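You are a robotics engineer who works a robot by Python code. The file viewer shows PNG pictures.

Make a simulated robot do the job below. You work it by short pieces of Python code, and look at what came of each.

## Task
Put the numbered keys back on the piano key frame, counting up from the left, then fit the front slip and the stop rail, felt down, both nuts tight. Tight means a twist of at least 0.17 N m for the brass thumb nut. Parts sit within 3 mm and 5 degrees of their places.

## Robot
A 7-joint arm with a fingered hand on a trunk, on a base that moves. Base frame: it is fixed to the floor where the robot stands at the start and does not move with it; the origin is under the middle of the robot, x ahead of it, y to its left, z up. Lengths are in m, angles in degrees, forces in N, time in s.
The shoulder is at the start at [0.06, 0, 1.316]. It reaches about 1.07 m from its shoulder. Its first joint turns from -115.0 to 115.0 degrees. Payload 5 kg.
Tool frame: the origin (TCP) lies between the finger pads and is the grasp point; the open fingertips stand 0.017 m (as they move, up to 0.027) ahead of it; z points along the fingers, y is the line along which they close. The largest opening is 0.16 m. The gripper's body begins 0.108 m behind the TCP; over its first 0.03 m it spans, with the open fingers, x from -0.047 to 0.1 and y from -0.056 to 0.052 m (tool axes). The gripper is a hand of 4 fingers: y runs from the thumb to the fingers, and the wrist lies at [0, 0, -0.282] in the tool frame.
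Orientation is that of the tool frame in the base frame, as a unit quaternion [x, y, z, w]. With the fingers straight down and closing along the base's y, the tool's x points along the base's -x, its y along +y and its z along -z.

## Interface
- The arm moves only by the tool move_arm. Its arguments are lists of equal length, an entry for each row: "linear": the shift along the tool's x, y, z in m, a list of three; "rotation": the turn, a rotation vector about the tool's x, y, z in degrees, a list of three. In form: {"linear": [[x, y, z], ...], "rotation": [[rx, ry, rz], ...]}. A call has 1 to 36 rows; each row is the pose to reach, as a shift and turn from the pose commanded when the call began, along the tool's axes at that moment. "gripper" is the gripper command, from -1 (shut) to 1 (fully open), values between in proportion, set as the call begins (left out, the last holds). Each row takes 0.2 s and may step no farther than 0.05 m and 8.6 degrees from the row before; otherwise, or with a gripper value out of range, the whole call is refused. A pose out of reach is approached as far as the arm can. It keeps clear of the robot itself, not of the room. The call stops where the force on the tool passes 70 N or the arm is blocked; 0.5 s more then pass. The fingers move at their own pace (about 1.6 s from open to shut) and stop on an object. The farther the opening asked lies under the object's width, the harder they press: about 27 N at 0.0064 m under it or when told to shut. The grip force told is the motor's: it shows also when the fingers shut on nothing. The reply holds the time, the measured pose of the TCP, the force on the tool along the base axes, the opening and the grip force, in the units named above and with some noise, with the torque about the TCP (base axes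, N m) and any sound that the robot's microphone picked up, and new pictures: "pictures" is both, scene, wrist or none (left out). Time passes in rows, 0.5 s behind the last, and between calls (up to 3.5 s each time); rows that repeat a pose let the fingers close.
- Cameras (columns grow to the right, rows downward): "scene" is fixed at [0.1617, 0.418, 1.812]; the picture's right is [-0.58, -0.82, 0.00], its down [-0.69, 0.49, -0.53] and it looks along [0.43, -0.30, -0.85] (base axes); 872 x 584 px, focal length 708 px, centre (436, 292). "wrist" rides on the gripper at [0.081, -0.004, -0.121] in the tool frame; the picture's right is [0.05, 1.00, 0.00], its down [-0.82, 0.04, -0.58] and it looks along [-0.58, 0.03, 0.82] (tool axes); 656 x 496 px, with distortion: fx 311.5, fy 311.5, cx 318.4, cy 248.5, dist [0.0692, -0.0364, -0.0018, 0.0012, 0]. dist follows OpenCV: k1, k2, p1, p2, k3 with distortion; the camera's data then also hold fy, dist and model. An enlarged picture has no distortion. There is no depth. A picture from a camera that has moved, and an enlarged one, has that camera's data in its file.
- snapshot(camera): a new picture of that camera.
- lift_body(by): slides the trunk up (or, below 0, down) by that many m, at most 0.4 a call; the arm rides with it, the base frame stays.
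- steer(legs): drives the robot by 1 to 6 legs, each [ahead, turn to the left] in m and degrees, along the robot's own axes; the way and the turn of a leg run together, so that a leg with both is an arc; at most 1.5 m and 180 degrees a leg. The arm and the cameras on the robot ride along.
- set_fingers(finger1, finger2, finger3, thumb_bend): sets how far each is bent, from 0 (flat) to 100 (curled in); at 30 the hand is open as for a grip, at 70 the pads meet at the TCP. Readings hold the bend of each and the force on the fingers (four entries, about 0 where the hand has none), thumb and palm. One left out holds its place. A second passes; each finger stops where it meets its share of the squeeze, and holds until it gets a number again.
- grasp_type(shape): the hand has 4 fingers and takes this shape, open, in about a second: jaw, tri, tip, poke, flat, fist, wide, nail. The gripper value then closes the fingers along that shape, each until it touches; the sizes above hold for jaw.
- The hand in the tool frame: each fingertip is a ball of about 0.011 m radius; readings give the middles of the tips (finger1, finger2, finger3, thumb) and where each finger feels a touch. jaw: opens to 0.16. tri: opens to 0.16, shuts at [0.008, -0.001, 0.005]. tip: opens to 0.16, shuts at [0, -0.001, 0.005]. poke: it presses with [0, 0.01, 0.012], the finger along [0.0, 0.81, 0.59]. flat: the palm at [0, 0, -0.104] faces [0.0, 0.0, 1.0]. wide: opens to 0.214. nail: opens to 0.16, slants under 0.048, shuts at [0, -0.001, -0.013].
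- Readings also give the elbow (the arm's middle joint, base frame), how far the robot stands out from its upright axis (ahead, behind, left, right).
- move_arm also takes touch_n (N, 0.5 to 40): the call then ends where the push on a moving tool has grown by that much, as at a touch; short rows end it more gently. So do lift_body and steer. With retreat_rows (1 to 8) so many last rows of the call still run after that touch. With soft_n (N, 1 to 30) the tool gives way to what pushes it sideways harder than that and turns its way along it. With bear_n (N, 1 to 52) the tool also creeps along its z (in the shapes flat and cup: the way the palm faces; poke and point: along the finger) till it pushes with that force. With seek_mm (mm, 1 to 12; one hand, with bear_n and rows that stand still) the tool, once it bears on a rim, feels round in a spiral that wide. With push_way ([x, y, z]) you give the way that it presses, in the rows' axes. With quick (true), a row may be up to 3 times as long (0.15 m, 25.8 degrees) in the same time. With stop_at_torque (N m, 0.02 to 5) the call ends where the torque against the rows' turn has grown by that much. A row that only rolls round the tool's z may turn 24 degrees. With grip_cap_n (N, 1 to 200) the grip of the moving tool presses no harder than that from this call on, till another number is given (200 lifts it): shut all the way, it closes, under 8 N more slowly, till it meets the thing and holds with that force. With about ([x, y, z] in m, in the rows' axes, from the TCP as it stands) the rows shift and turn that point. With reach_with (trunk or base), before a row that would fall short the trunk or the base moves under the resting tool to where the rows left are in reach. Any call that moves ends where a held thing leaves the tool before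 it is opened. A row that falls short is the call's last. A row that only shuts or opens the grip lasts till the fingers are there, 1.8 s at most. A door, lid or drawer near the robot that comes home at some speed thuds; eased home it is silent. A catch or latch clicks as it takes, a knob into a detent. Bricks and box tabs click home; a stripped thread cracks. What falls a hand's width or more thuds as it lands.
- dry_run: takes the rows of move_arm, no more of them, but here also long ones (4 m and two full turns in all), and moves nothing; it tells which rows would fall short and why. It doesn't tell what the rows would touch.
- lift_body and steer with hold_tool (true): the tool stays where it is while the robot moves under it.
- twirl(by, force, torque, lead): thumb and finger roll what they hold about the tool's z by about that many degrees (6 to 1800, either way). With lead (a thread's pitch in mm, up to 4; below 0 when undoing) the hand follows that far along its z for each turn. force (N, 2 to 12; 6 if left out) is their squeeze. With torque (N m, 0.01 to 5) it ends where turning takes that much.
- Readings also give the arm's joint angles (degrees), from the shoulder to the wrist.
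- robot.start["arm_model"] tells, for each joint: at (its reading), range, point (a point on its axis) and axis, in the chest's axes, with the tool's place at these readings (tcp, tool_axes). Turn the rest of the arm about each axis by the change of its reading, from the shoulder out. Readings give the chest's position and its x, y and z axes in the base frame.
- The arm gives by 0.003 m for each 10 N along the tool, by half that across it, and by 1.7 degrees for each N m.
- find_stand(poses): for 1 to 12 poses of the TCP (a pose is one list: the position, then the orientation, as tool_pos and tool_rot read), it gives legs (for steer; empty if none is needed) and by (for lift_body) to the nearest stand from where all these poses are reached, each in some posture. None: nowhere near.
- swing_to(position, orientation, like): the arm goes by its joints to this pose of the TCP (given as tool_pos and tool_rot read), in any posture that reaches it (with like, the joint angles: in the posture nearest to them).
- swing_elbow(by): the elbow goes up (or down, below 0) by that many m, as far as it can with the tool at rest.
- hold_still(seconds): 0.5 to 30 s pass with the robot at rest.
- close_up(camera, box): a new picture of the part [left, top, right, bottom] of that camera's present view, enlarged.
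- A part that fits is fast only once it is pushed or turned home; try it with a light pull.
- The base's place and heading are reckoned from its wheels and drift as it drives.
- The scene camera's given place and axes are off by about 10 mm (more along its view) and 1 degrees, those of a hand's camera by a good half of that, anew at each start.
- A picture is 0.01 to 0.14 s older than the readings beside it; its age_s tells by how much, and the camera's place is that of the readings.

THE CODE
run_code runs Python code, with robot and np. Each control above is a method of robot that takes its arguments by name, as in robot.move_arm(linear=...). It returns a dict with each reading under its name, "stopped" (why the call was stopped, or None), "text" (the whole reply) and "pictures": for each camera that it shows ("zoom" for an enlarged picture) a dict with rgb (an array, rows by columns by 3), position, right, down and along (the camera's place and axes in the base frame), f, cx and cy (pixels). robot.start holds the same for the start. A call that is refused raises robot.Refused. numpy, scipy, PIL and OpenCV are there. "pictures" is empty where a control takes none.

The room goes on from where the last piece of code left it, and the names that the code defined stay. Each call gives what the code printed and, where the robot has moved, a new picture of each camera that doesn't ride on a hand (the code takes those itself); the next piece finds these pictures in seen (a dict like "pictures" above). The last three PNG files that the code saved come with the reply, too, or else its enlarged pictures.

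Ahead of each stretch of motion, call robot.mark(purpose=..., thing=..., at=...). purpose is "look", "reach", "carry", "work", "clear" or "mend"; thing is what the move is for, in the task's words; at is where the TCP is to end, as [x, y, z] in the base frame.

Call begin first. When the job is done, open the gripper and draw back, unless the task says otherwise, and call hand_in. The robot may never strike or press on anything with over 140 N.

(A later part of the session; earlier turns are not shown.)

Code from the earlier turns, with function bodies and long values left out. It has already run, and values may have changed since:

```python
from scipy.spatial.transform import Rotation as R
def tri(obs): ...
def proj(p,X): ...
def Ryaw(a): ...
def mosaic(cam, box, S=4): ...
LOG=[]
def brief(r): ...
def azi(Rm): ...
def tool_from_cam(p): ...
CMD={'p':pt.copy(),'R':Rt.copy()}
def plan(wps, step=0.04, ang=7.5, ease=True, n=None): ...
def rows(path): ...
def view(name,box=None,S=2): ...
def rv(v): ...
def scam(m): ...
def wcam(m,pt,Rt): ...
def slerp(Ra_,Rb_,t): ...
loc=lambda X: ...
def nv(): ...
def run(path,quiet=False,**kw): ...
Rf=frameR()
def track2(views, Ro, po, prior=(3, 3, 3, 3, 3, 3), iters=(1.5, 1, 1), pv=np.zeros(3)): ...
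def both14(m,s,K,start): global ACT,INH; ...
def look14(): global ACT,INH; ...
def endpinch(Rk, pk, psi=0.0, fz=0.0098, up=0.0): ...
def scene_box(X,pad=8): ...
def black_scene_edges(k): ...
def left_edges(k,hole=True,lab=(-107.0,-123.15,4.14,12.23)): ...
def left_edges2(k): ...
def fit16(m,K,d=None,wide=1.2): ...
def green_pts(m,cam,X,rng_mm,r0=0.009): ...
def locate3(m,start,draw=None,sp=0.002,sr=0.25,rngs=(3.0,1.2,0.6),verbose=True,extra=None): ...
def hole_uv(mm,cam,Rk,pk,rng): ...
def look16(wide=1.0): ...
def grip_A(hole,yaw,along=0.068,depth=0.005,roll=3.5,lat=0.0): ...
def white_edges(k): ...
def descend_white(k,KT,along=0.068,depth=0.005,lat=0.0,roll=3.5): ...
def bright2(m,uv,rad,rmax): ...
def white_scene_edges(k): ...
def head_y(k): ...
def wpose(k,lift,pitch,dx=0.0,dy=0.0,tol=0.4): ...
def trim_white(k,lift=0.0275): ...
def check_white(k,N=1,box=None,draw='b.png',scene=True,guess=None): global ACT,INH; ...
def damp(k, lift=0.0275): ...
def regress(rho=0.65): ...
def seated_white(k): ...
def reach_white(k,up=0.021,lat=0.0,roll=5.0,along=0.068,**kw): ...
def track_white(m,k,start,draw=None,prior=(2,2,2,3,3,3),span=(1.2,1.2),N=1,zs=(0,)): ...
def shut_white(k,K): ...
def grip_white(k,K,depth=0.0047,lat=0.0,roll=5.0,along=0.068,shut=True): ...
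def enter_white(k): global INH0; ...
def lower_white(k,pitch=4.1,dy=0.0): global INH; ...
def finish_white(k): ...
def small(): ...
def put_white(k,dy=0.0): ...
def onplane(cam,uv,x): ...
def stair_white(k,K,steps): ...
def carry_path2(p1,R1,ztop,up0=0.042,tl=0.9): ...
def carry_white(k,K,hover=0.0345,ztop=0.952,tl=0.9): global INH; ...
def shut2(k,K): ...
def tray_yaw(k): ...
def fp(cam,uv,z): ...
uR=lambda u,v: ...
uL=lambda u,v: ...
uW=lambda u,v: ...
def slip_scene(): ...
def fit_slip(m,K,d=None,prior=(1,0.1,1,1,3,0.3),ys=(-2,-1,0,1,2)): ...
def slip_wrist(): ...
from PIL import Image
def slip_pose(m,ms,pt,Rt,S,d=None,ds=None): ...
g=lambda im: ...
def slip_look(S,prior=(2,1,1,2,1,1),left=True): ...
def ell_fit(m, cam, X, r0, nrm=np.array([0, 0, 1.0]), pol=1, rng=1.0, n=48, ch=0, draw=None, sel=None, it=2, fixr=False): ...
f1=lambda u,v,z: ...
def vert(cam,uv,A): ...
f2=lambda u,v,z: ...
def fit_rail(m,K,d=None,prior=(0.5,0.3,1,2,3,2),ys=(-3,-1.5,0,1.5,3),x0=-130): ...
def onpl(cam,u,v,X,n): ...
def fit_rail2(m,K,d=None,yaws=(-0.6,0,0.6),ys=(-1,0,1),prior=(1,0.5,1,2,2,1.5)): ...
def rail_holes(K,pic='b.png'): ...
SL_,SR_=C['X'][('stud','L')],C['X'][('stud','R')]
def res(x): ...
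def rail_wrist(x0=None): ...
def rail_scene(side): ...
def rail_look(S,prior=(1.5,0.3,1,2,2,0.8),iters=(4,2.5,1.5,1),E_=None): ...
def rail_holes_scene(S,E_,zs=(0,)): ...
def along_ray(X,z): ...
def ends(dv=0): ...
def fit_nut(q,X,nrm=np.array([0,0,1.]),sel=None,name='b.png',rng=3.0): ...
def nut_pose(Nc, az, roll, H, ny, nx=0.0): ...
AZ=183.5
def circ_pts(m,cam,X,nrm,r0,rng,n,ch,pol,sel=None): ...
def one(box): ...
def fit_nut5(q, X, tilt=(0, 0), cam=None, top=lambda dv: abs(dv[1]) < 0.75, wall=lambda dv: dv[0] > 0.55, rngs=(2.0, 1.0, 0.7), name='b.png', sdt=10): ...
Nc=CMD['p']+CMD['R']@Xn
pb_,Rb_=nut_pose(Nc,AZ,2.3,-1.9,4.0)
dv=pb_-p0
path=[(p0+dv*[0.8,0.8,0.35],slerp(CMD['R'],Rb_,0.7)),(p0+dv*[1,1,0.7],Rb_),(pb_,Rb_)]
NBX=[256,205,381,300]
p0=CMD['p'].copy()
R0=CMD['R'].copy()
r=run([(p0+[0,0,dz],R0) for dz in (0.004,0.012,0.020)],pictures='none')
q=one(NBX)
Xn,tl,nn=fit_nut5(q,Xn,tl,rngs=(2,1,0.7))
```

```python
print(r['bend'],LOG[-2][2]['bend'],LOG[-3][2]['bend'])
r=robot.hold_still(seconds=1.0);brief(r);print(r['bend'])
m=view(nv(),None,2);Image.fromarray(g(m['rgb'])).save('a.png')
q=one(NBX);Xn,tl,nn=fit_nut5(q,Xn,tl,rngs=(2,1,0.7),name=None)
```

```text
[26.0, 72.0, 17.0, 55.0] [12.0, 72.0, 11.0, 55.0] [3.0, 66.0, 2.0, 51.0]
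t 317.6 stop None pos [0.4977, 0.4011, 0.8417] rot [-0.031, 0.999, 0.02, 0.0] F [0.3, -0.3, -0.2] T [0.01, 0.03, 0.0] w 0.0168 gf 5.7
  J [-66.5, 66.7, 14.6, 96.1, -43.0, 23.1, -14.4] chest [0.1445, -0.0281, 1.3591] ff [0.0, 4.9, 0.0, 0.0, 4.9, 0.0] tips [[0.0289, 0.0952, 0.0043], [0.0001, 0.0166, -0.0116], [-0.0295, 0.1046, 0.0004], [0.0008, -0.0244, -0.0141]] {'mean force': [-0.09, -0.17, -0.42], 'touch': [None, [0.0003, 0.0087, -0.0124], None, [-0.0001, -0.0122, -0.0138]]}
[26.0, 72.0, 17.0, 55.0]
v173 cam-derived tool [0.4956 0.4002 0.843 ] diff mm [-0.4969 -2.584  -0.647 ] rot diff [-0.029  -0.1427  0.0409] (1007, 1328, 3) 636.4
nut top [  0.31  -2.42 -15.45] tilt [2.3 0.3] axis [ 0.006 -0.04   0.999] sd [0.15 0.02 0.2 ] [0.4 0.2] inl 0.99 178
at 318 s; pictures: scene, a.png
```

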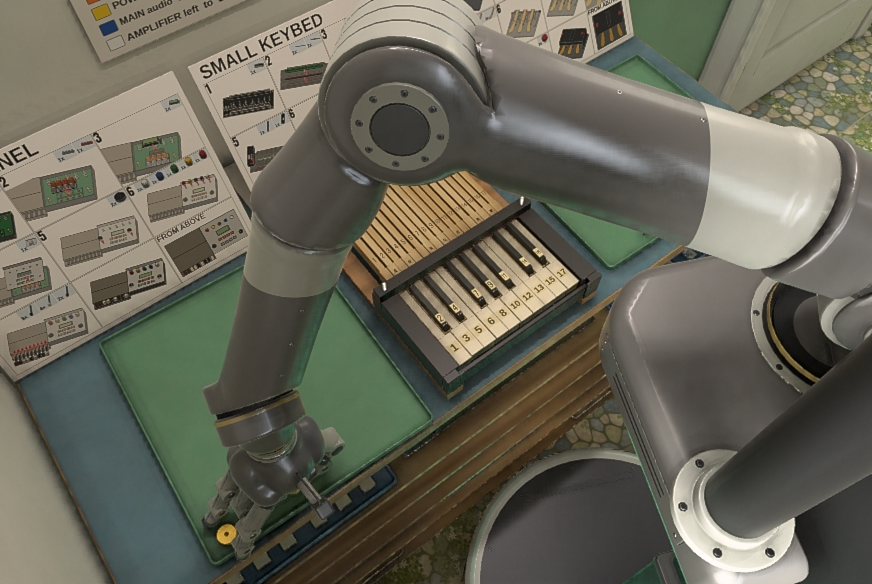

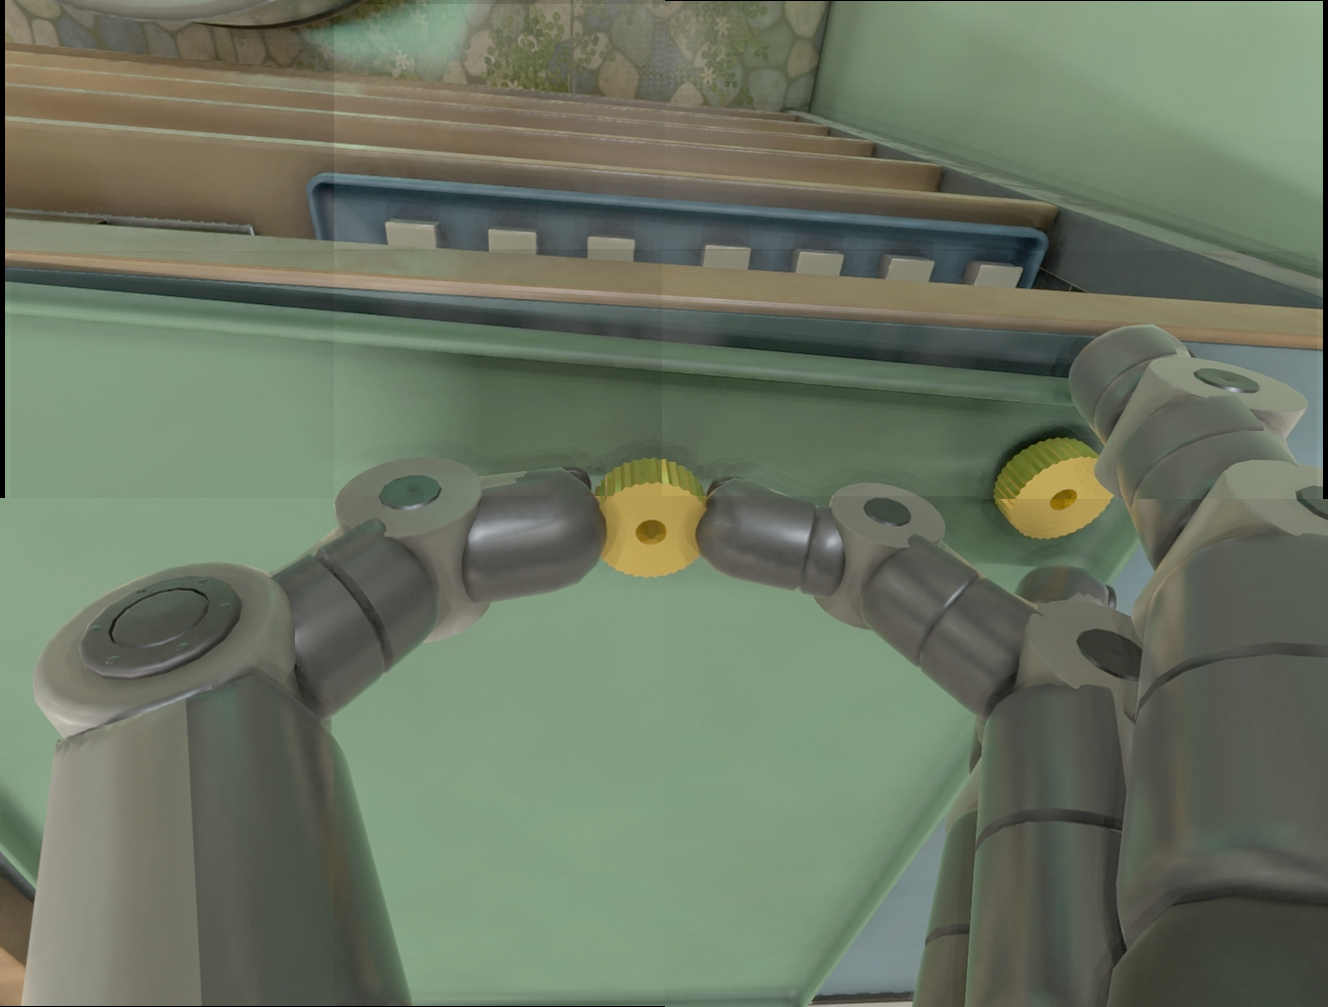

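```python
def nut_at(top,az,Xn,tl):
    # tool pose that holds the nut upright with its top centre at 'top'
    Rn_=rv(np.radians([tl[0],tl[1],0]));Rt=Ryaw(az)@Rn_.T;return top-Rt@Xn,Rt
eF=np.array([0.0003,-0.0002,0.0])
pH,RH=nut_at(SR_+[0,0,0.013+0.0045],91.66,Xn,tl);pH=pH-eF;print(pH,RH@nn)
p0=CMD['p'].copy();R0=CMD['R'].copy();dd=pH-p0;dd[2]=0
w=[(p0+[0.002,-0.002,0.018],R0),(np.r_[(p0+dd*0.12)[:2]+[0.015,0],0.895],slerp(R0,RH,0.10)),(np.r_[(p0+dd*0.34)[:2]+[0.03,0],0.936],slerp(R0,RH,0.38)),(np.r_[(p0+dd*0.62)[:2]+[0.025,0],0.936],slerp(R0,RH,0.72)),(np.r_[(p0+dd*0.94)[:2],0.926],slerp(R0,RH,0.98)),(pH+[0,0,0.006],RH),(pH,RH)]
path=plan(w,step=0.038,ang=7.0);L,Q=rows(path);t=robot.dry_run(linear=L,rotation=Q)['text'];print(len(L),t);assert t.startswith('every row')
for p,Rm in path: print(loc(p+Rm@(Xn+nn*0.013)),[loc(p+Rm@[x,0.095,0.017]) for x in(0.03,-0.03)])
```

```text
[ 0.6694 -0.1259  0.9109] [-0. -0. -1.]
18 every row is in reach
fingertips at the last pose, as now bent (base frame): [[0.763, -0.094, 0.91], [0.686, -0.126, 0.923], [0.775, -0.154, 0.915], [0.645, -0.127, 0.924]]
[-167.3  392.7   10.3] [array([-199.6,  490.5,   -5.2]), array([-139.6,  492.2,   -5.2])]
[-153.7  367.6   28.7] [array([-178.4,  467.5,   13.2]), array([-118.5,  464.6,   13.2])]
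[-136.4  331.4   42. ] [array([-153.3,  433. ,   26.4]), array([-93.7, 425.4,  26.4])]
[-122.3  300.6   56.3] [array([-127. ,  403.5,   40.7]), array([-68.8, 388.9,  40.7])]
[-108.6  269.4   70.3] [array([-101. ,  372.1,   54.7]), array([-44.9, 350.6,  54.8])]
[-96.  237.8  80.4] [array([-76.1, 338.9,  64.8]), array([-23. , 310.8,  64.9])]
[-85.1 206.   83.2] [array([-53.3, 303.9,  67.5]), array([ -3.9, 269.7,  67.6])]
[-75.5 174.2  83.2] [array([-32.1, 267.6,  67.5]), array([ 12.8, 227.7,  67.6])]
[-66.6 142.1  83.2] [array([-12.4, 229.6,  67.5]), array([ 27.4, 184.7,  67.6])]
[-58.6 109.6  83.2] [array([  5.7, 189.9,  67.4]), array([ 39.8, 140.6,  67.7])]
[-51.3  76.1  83.2] [array([ 22.2, 148.2,  67.4]), array([50.1, 95.1, 67.7])]
[-45.   41.2  82.9] [array([ 35.3, 105.6,  67.2]), array([57.8, 50. , 67.5])]
[-40.    4.5  81.8] [array([45.8, 61.5, 66. ]), array([63.2,  4. , 66.3])]
[-35.4 -32.9  79.6] [array([55.2, 16.1, 63.9]), array([ 67.4, -42.7,  64.2])]
[-30.1 -70.1  76.6] [array([ 64.5, -29.5,  60.9]), array([ 71.4, -89.1,  61.2])]
[ -23.1 -106.2   72.8] [array([ 74.6, -73.8,  57.1]), array([  76.4, -133.8,   57.4])]
[ -14.9 -133.5   66.4] [array([  83.6, -103.5,   50.6]), array([  83.9, -163.5,   51. ])]
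[ -14.4 -134.8   58.1] [array([  84.2, -105.3,   42.3]), array([  84.2, -165.3,   42.7])]
at 318 s; pictures: scene
```

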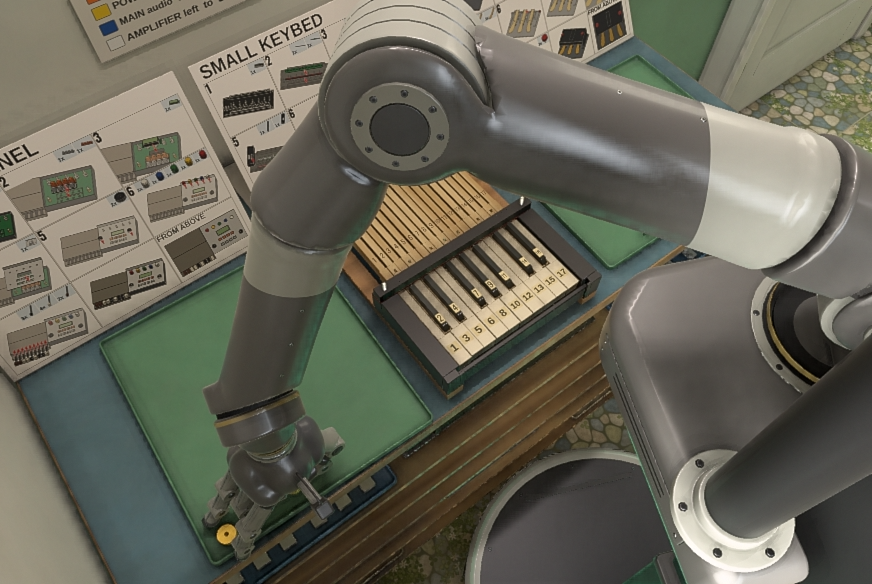

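```python
robot.mark(purpose='carry',thing='thumb nut',at=[float(v) for v in pH-[0,0,0.006]])
r=run(path,pictures='none');print(r.get('touch'),r['fingertips'],r['joint angles'])
m=view(nv(),None,2);Image.fromarray(g(m['rgb'])).save('a.png')
q=one(NBX);Xn,tl,nn=fit_nut5(q,Xn,tl,rngs=(2,1,0.7))
eL,eR=ends();Image.fromarray(g(eR['rgb'])).save('c.png')
```

```text
t 321.6 cmd [ 0.6694 -0.1259  0.9109] 91.65 rows 18 pos [0.6692, -0.125, 0.9101] F [0.0, -0.7, -0.2] T [-0.02, 0.01, 0.05] w 0.0167 ff [0.0, 4.8, 0.0, 0.0, 4.7, 0.0] J7 0.0 {}
[None, [-0.001, 0.0083, -0.0123], None, [-0.0003, -0.0133, -0.0141]] [[0.0289, 0.0952, 0.0043], [0.0001, 0.0166, -0.0116], [-0.0295, 0.1046, 0.0004], [0.0008, -0.0244, -0.0141]] [-9.0, 52.7, 4.8, 113.4, -20.1, 14.1, 0.0]
v174 cam-derived tool [ 0.6689 -0.126   0.909 ] diff mm [-0.5332 -0.1078 -1.8895] rot diff [ 0.0319 -0.1133  0.2545] (1007, 1328, 3) 636.4
nut top [  0.08  -2.34 -15.25] tilt [2.3 0.3] axis [ 0.006 -0.041  0.999] sd [0.16 0.02 0.21] [0.4 0.2] inl 1.0 178
at 322 s; pictures: scene, a.png, b.png, c.png
```

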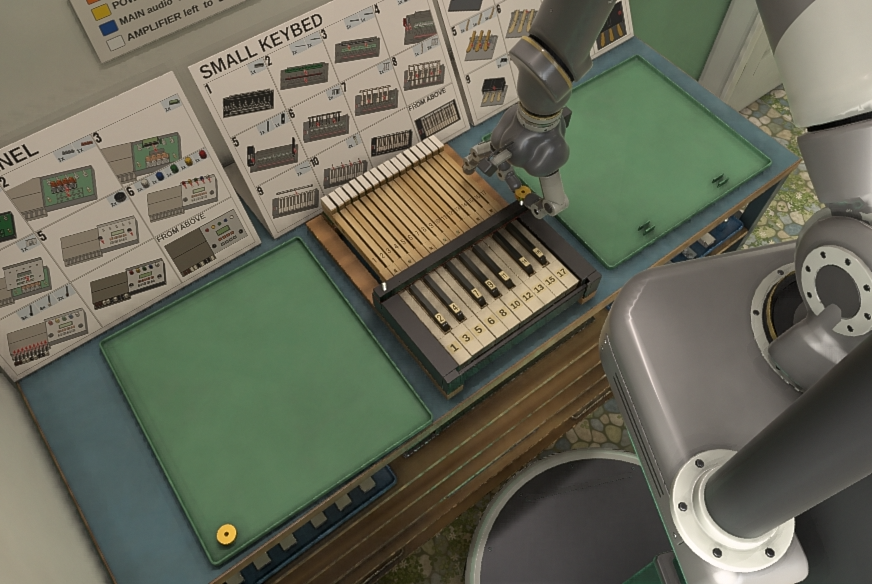

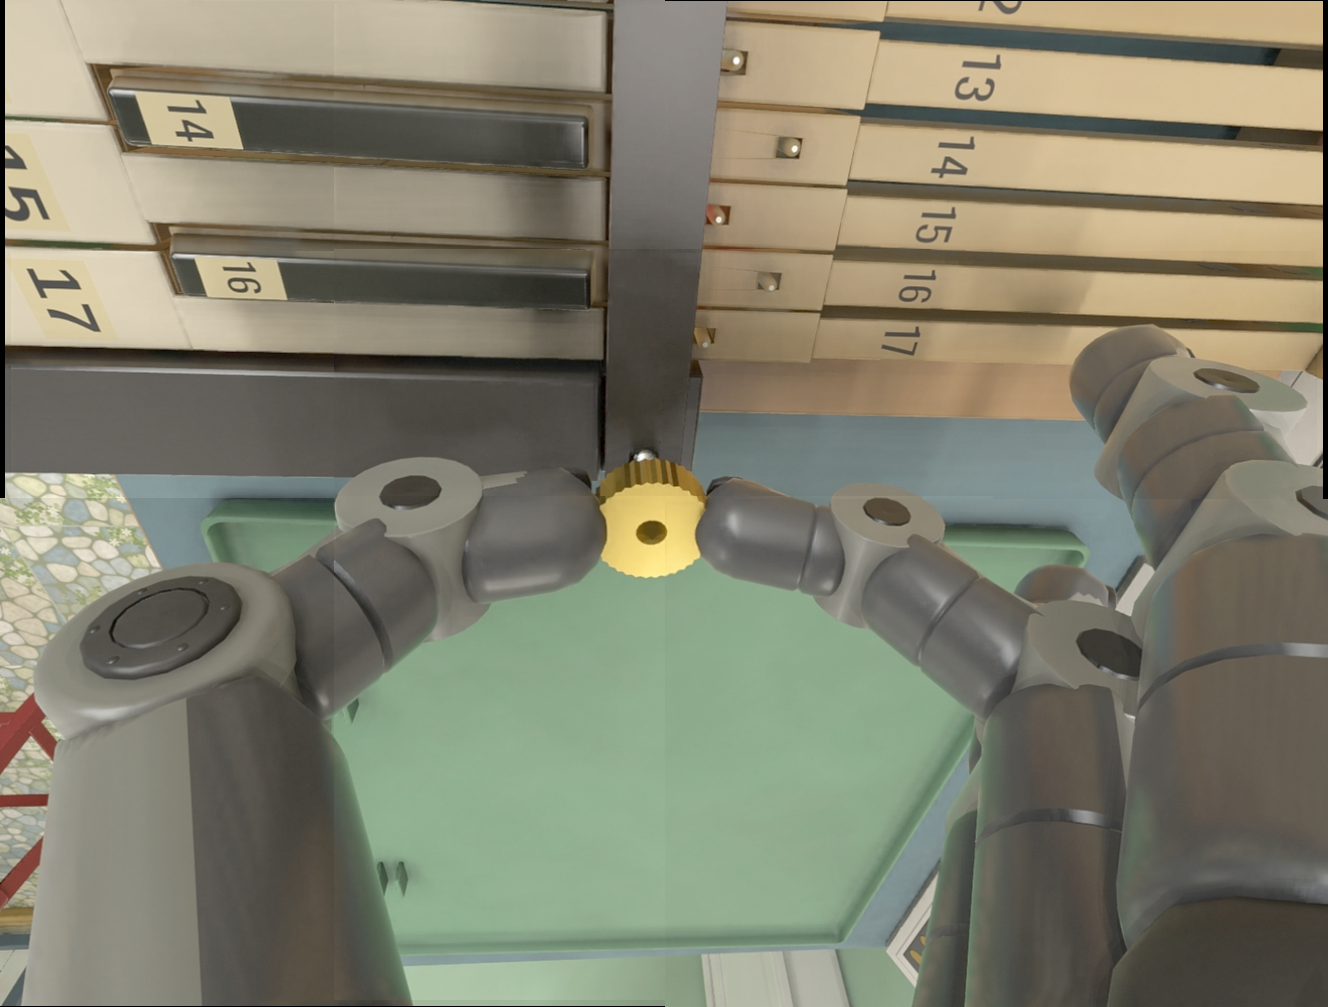

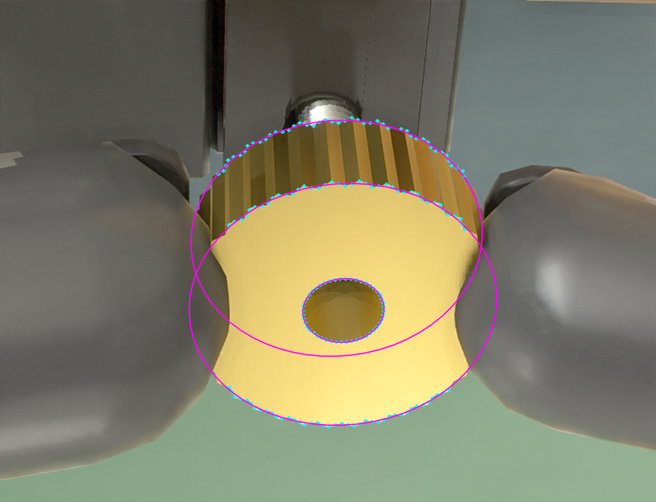

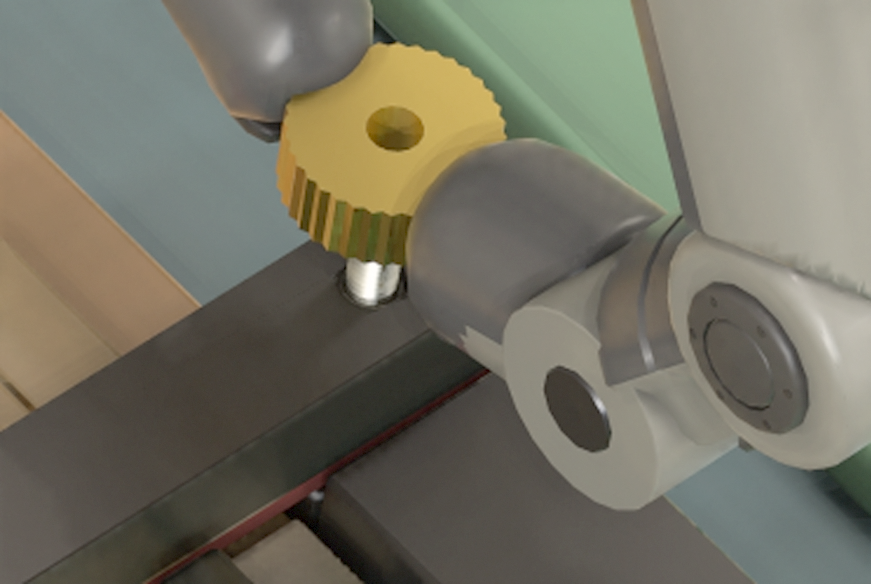

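```python
def nut_world(m,r,Xn,nn,e_,S_):
    pact=(tool_from_cam(m['raw'])[0]+np.array(r['tool_pos']))/2;Ract=slerp(slerp(tool_from_cam(m['raw'])[1],R.from_quat(r['tool_rot']).as_matrix(),0.5),CMD['R'],0.3)
    try:
        pt,Rt=locate3(m,(pact,Ract),sp=0.0012,sr=0.2,rngs=(2.5,1.0,0.6))
    except Exception as ex: print(ex);pt,Rt=pact,Ract
    Xw=pt+Rt@Xn;ax=-(Rt@nn);print('tool-cmd',((pt-CMD['p'])*1e3).round(2),'wrist: top',(Rf.T@(Xw-S_)*1e3).round(2),'axis',(Rf.T@ax).round(3))
    cam=scam(e_);dd=g(e_['rgb']);o=ell_fit(e_,cam,Xw,0.00324,nrm=ax,pol=1,rng=1.6,ch=0,it=2,fixr=True);o=ell_fit(e_,cam,o[0],0.00324,nrm=ax,pol=1,rng=0.7,ch=0,it=2,draw=dd)
    print('scene: top',(Rf.T@(o[0]-S_)*1e3).round(2),'r',round(o[1]*1e3,2),round(o[2],2));Image.fromarray(dd).save('c.png')
    cw=wcam(m,pt,Rt);X,res=tri([(cw,*proj(cw,Xw)),(cam,*proj(cam,o[0]))]);print('both: top',(Rf.T@(X-S_)*1e3).round(2),res,'bottom',(Rf.T@(X-ax*0.013-S_)*1e3).round(2))
    return X,ax,pt,Rt
X,ax,pt,Rt=nut_world(m,r,Xn,nn,eR,SR_)
```

```text
locate: tips 5 med 0.17 felts 0 mean,sd None d [ 0.01 -0.01 -0.02] [ 0.33  0.37 -0.19] sd [0.19 0.2  0.12] [0.17 0.12 0.33]
tool-cmd [-0.04  0.76 -1.52] wrist: top [-0.25  0.72 15.78] axis [-0.001 -0.001  1.   ]
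scene: top [-0.41  0.92 15.78] r 3.24 0.02
both: top [-0.27  0.73 15.64] [np.float64(0.09), np.float64(0.09)] bottom [-0.26  0.74  2.64]
at 322 s; pictures: c.png
```

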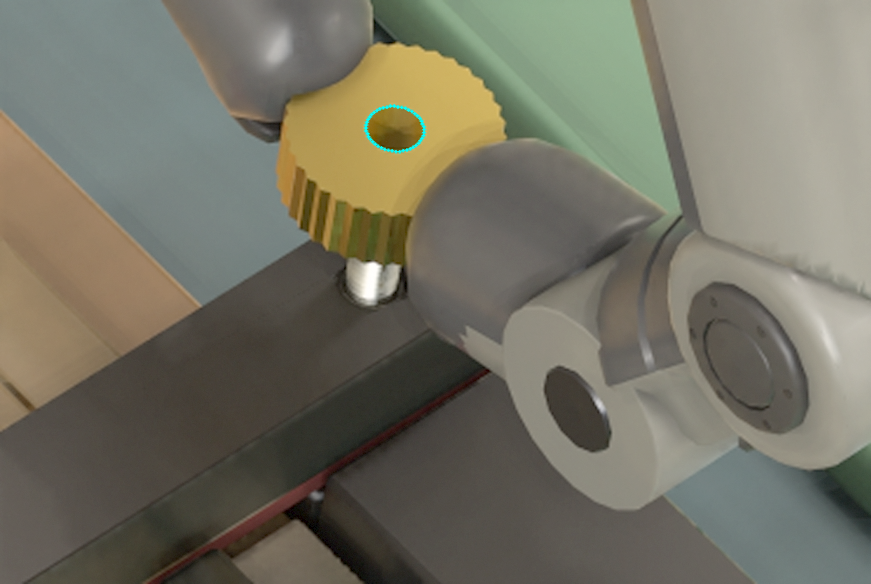

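```python
p0=CMD['p'].copy();R0=CMD['R'].copy();p1=p0+Rf@np.array([0.00025,-0.0006,0])
path=[(p1-[0,0,dz],R0) for dz in (0.0018,0.0034,0.0048,0.006,0.0072)]
r=run(path,touch_n=2.5,pictures='none');print(r.get('touch'))
m=view(nv(),None,2)
q=one(NBX);Xn,tl,nn=fit_nut5(q,Xn,tl,rngs=(2,1,0.7))
eL,eR=ends();X,ax,pt,Rt=nut_world(m,r,Xn,nn,eR,SR_)
```

```text
t 322.9 cmd [ 0.6697 -0.1265  0.9037] 91.65 rows 5 pos [0.6708, -0.1272, 0.9024] F [-1.1, -0.6, -0.7] T [-0.01, 0.0, 0.0] w 0.0167 ff [0.0, 5.1, 0.1, 0.1, 4.8, 0.0] J7 0.2 {}
[None, [0.0001, 0.0093, -0.0124], None, [0.0, -0.0124, -0.014]]
v175 cam-derived tool [ 0.6692 -0.1271  0.9028] diff mm [-0.4735 -0.5618 -0.8921] rot diff [0.0127 0.0448 0.2257] (1007, 1328, 3) 636.4
nut top [  0.21  -2.32 -15.41] tilt [2.3 2.7] axis [ 0.047 -0.041  0.998] sd [0.16 0.02 0.21] [0.3 0.2] inl 1.0 178
locate: tips 4 med 0.16 felts 0 mean,sd None d [-0.02  0.01  0.05] [-0.65  0.54 -0.39] sd [0.2  0.2  0.13] [0.18 0.1  0.41]
tool-cmd [-0.33 -0.1  -1.47] wrist: top [-0.27 -0.6   8.8 ] axis [ 0.002 -0.042  0.999]
scene: top [-0.65 -0.53  8.8 ] r 3.24 0.02
both: top [-0.23 -1.04  8.12] [np.float64(0.08), np.float64(0.08)] bottom [-0.25 -0.5  -4.86]
at 323 s; pictures: scene, b.png, c.png
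```

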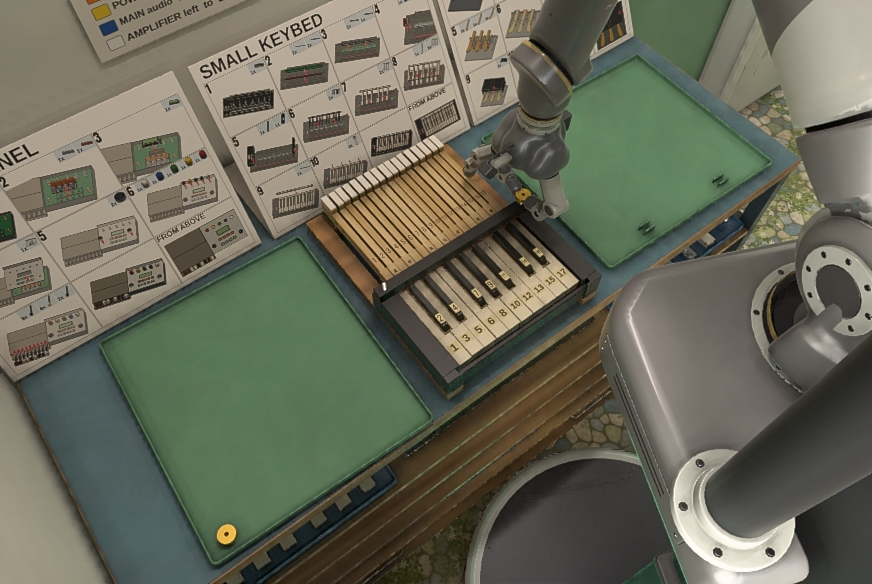

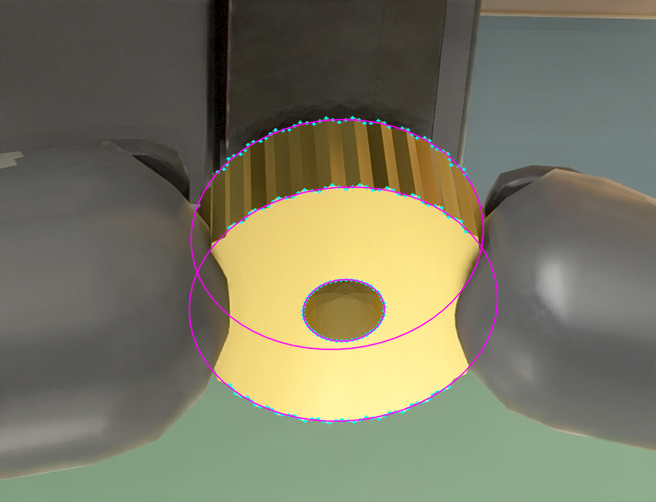

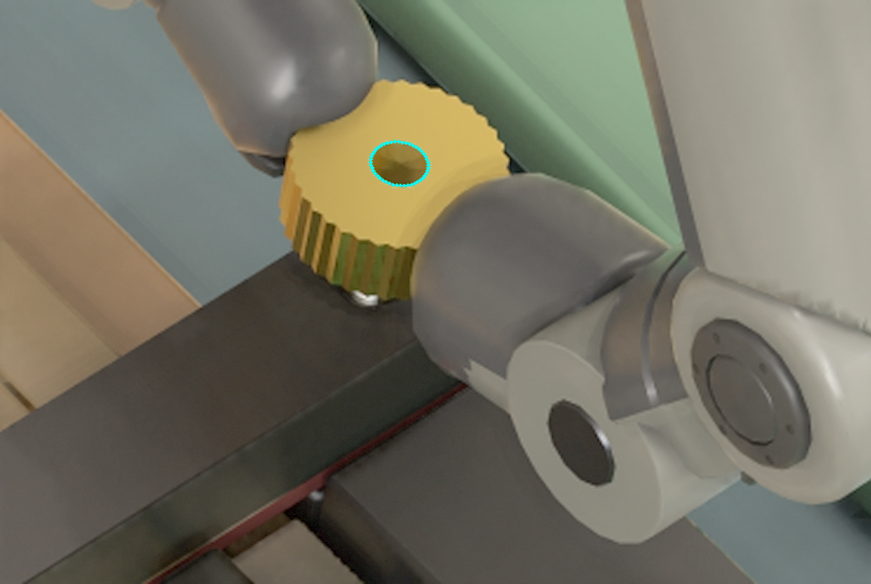

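```python
p0=CMD['p'].copy();R0=CMD['R'].copy();p1=p0+Rf@np.array([0.0003,0.0007,0])
path=[(p1-[0,0,dz],R0) for dz in (0.001,0.002,0.003,0.004)]
r=run(path,touch_n=2.5,pictures='none');print(r.get('touch'),r['fingertips'])
m=view(nv(),None,2)
q=one(NBX);Xn,tl,nn=fit_nut5(q,Xn,tl,rngs=(2,1,0.7))
eL,eR=ends();X,ax,pt,Rt=nut_world(m,r,Xn,nn,eR,SR_)
```

```text
t 323.9 cmd [ 0.67   -0.1258  0.8997] 91.65 rows 4 pos [0.6714, -0.1275, 0.8991] F [0.3, 1.5, -0.4] T [-0.02, 0.02, -0.02] w 0.0168 ff [0.0, 5.0, 0.0, 0.0, 5.1, 0.1] J7 0.3 {}
[None, [0.0001, 0.0084, -0.0124], None, [0.0004, -0.0131, -0.0133]] [[0.0289, 0.0952, 0.0043], [0.0001, 0.0166, -0.0116], [-0.0295, 0.1046, 0.0004], [0.0008, -0.0244, -0.0141]]
v176 cam-derived tool [ 0.6681 -0.1257  0.8991] diff mm [-1.9044  0.0505 -0.5927] rot diff [ 0.026  -0.0534  0.1852] (1007, 1328, 3) 636.4
nut top [  0.43  -2.31 -15.33] tilt [2.2 0.3] axis [ 0.005 -0.038  0.999] sd [0.16 0.02 0.21] [0.4 0.2] inl 1.0 178
locate: tips 4 med 0.25 felts 0 mean,sd None d [-0.01  0.01  0.05] [ 0.01  0.67 -0.02] sd [0.2  0.2  0.13] [0.18 0.09 0.38]
tool-cmd [-0.22 -0.17 -0.6 ] wrist: top [0.13 0.24 5.58] axis [-0.002 -0.001  1.   ]
scene: top [-0.16  0.33  5.58] r 3.24 0.02
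both: top [ 0.16 -0.06  5.09] [np.float64(0.07), np.float64(0.07)] bottom [ 0.18 -0.06 -7.91]
at 324 s; pictures: scene, b.png, c.png
```

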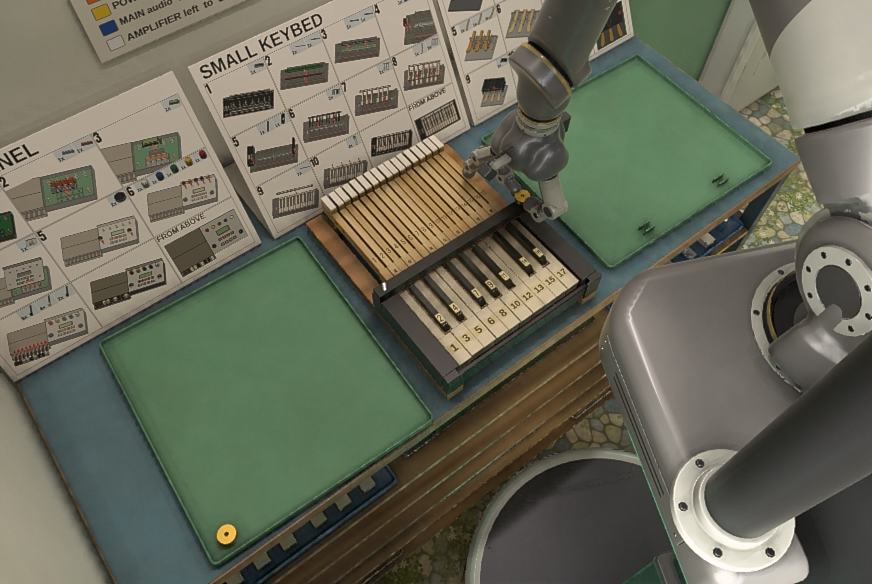

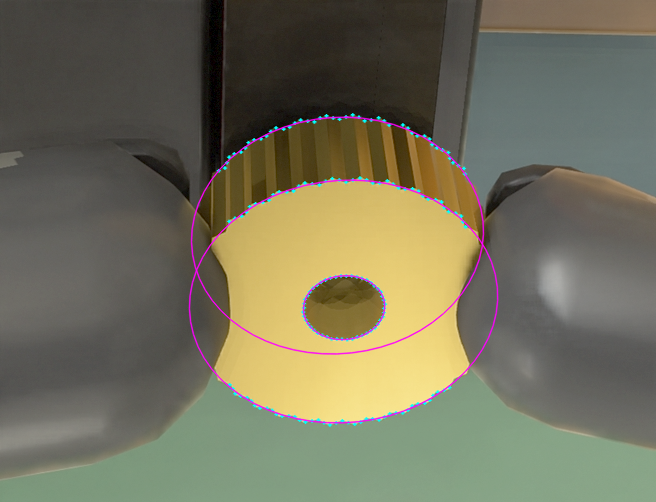

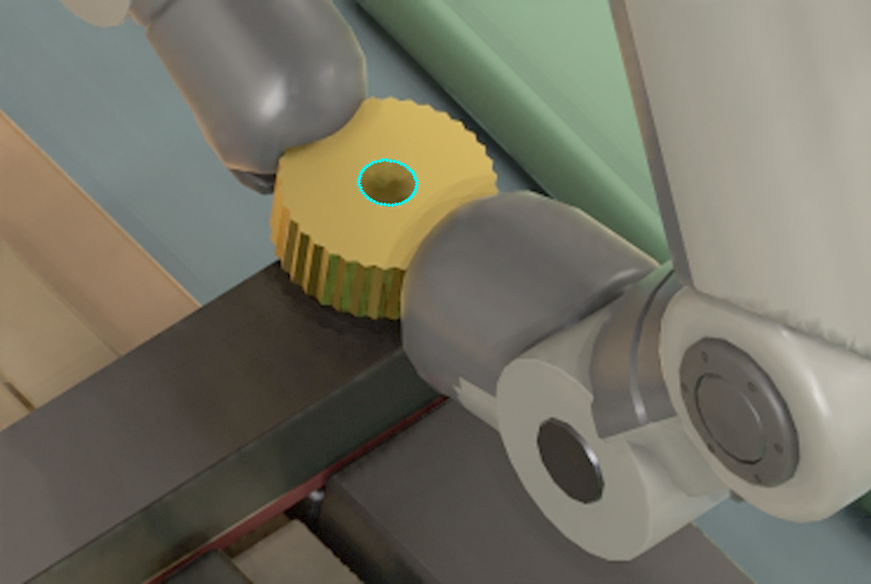

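```python
p0=CMD['p'].copy();R0=CMD['R'].copy();p1=p0+Rf@np.array([0.0,-0.0002,0])
path=[(p1-[0,0,dz],R0) for dz in (0.0012,0.0024,0.0036,0.0048,0.006,0.007)]
r=run(path,touch_n=2.5,pictures='none');print(r.get('touch'),r['fingertips'],r.get('sound'))
m=view(nv(),None,2)
q=one(NBX);Xn,tl,nn=fit_nut5(q,Xn,tl,rngs=(2,1,0.7))
eL,eR=ends();X,ax,pt,Rt=nut_world(m,r,Xn,nn,eR,SR_)
```

```text
STOPPED stopped in row 3: the force on the tool changed by as much as was asked; the commanded pose now lies on the row's line, as far along as the tool got
t 325.1 cmd [ 0.67   -0.1258  0.8995] 91.65 rows 6 pos [0.6714, -0.1274, 0.8989] F [-0.5, 0.9, 0.4] T [0.01, 0.01, 0.02] w 0.0171 ff [0.0, 5.3, 0.0, 0.0, 5.2, 0.1] J7 0.4 {'stopped in row 3': "the force on the tool changed by as much as was asked; the commanded pose now lies on the row's line, as far along as the tool got"}
[None, [-0.0005, 0.0096, -0.0116], None, [0.0005, -0.0131, -0.0141]] [[0.0289, 0.0952, 0.0043], [0.0001, 0.0166, -0.0116], [-0.0295, 0.1046, 0.0004], [0.0008, -0.0244, -0.0141]] None
v177 cam-derived tool [ 0.6681 -0.1257  0.8989] diff mm [-1.8736  0.1556 -0.5596] rot diff [ 0.0129 -0.0766  0.1733] (1007, 1328, 3) 636.4
nut top [  0.36  -2.37 -15.51] tilt [2.2 0.3] axis [ 0.005 -0.039  0.999] sd [0.16 0.02 0.21] [0.4 0.2] inl 0.99 178
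locate: tips 5 med 0.31 felts 0 mean,sd None d [ 0.01 -0.01 -0.  ] [-0.02  0.68  0.03] sd [0.19 0.2  0.12] [0.16 0.09 0.3 ]
tool-cmd [-0.24 -0.04 -0.52] wrist: top [0.04 0.26 5.63] axis [-0.002 -0.001  1.   ]
scene: top [-0.19  0.35  5.63] r 3.24 0.02
both: top [0.06 0.05 5.26] [np.float64(0.07), np.float64(0.07)] bottom [ 0.09  0.06 -7.74]
at 325 s; pictures: scene, b.png, c.png
```

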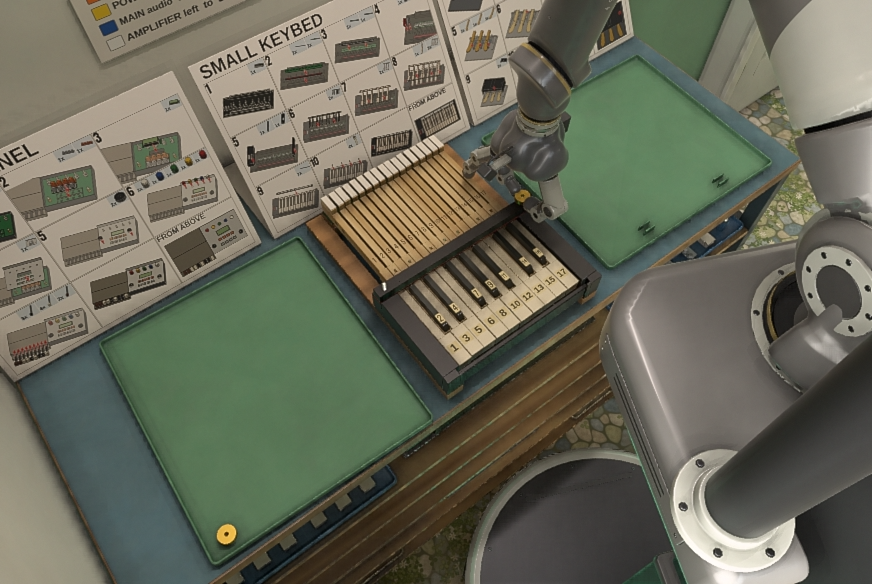

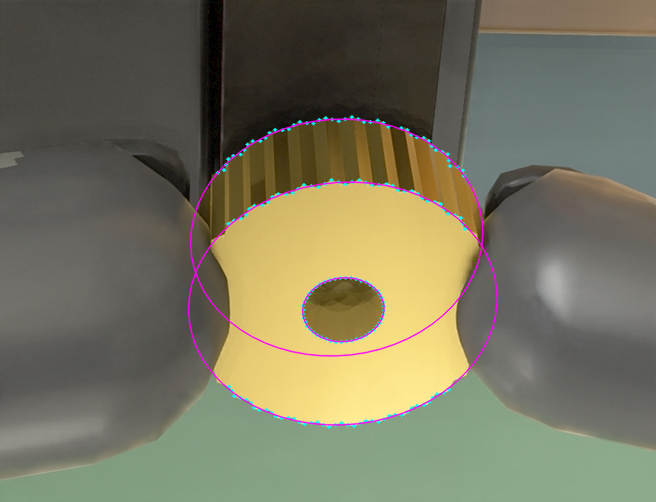

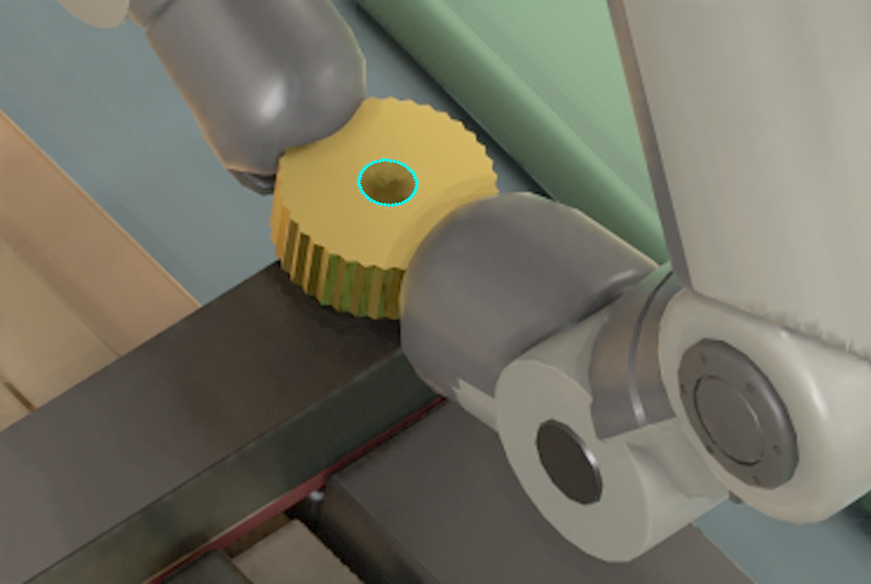

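```python
robot.mark(purpose='work',thing='thumb nut',at=[float(v) for v in CMD['p']-[0,0,0.005]])
r0=r
r=robot.twirl(by=360,force=6,torque=0.2,lead=1.0);print(r['text'])
```

```text
time_s: 351.8
tool_pos: [0.6677, -0.1269, 0.8998]
tool_rot: [-0.616, 0.788, -0.018, 0.001]
contact_force: [-0.5, -2.4, 0.2]
mean force: [-0.22, -2.95, 0.65]
wrist_torque: [-0.02, 0.02, 0.3]
grip_width: 0.0243
gripper_force: 0.1
shape: nail
bend: [23.0, 69.0, 23.0, 54.0]
finger forces: [0.0, 0.0, 2.7, 0.0, 0.0, 0.0]
fingertips: [[0.0303, 0.1004, 0.0021], [0.0001, 0.0226, -0.0114], [-0.029, 0.1004, 0.0018], [-0.0002, -0.0244, -0.014]]
touch: [-, -, [-0.0355, 0.1098, 0.0084], -]
joint angles: [-40.3, 59.9, -29.6, 112.4, 61.2, 29.5, 122.3]
elbow: [0.5392, 0.0387, 1.5241]
trunk travel left (down, up): [-0.968, 0.022]
robot x, y, heading: [0.1428, -0.0255, -22.8]
stands out: [0.612, 0.302, 0.345, 0.345]
chest position: [0.1444, -0.027, 1.3589]
chest axes: [[0.9238, -0.3829, -0.0001], [0.3829, 0.9238, 0.0001], [0.0001, -0.0001, 1.0]]
fingers rolled: 274.0
strokes: 5
stopped: the twist at the wrist rose to the torque asked for
at 352 s; pictures: scene
```

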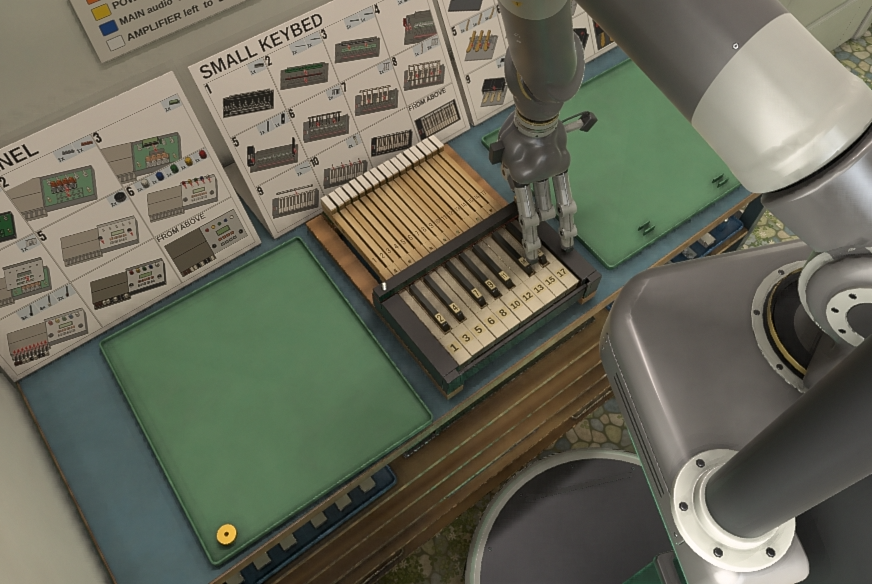

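```python
Ract=R.from_quat(r['tool_rot']).as_matrix();pact=np.array(r['tool_pos']);print(azi(Ract),Ract[:,2])
m=view(nv(),None,2);Image.fromarray(g(m['rgb'])).save('a.png')
ptc,Rtc_=tool_from_cam(m['raw']);pact=(pact+ptc)/2;Ract=slerp(Ract,Rtc_,0.5)
print('touch',loc(pact+Ract@r['touch'][2]),[loc(pact+Ract@t) for t in r['fingertips']])
q=one(NBX);Xn,tl,nn=fit_nut5(q,Xn+[0,0.001,0.001],tl,rngs=(3,2,1,0.7));print(Rf.T@(pact+Ract@Xn-SR_)*1e3,Ract@nn)
ms=mosaic('scene',[470,170,610,310],6);Image.fromarray(g(ms['rgb'])).save('c.png')
```

```text
-103.9861314327178 [ 0.0237 -0.0271 -0.9994]
v178 cam-derived tool [ 0.6676 -0.1279  0.8986] diff mm [-2.4028 -2.1208 -0.8829] rot diff [ -5.5373   2.8275 164.3452] (1007, 1328, 3) 636.4
touch [-109.2  -73.2   31.6] [array([-118. , -138.9,   39.6]), array([ -35.3, -130.3,   54.8]), array([-102. ,  -81.8,   38.6]), array([  10. , -142.6,   58.8])]
nut top [ -0.54  -0.75 -14.34] tilt [-1.6 -1.2] axis [-0.021  0.029  0.999] sd [0.16 0.02 0.2 ] [0.4 0.3] inl 1.0 179
[ 1.4399 -0.9377  4.8206] [ 0.0011 -0.0005 -1.    ]
at 352 s; pictures: a.png, b.png, c.png
```

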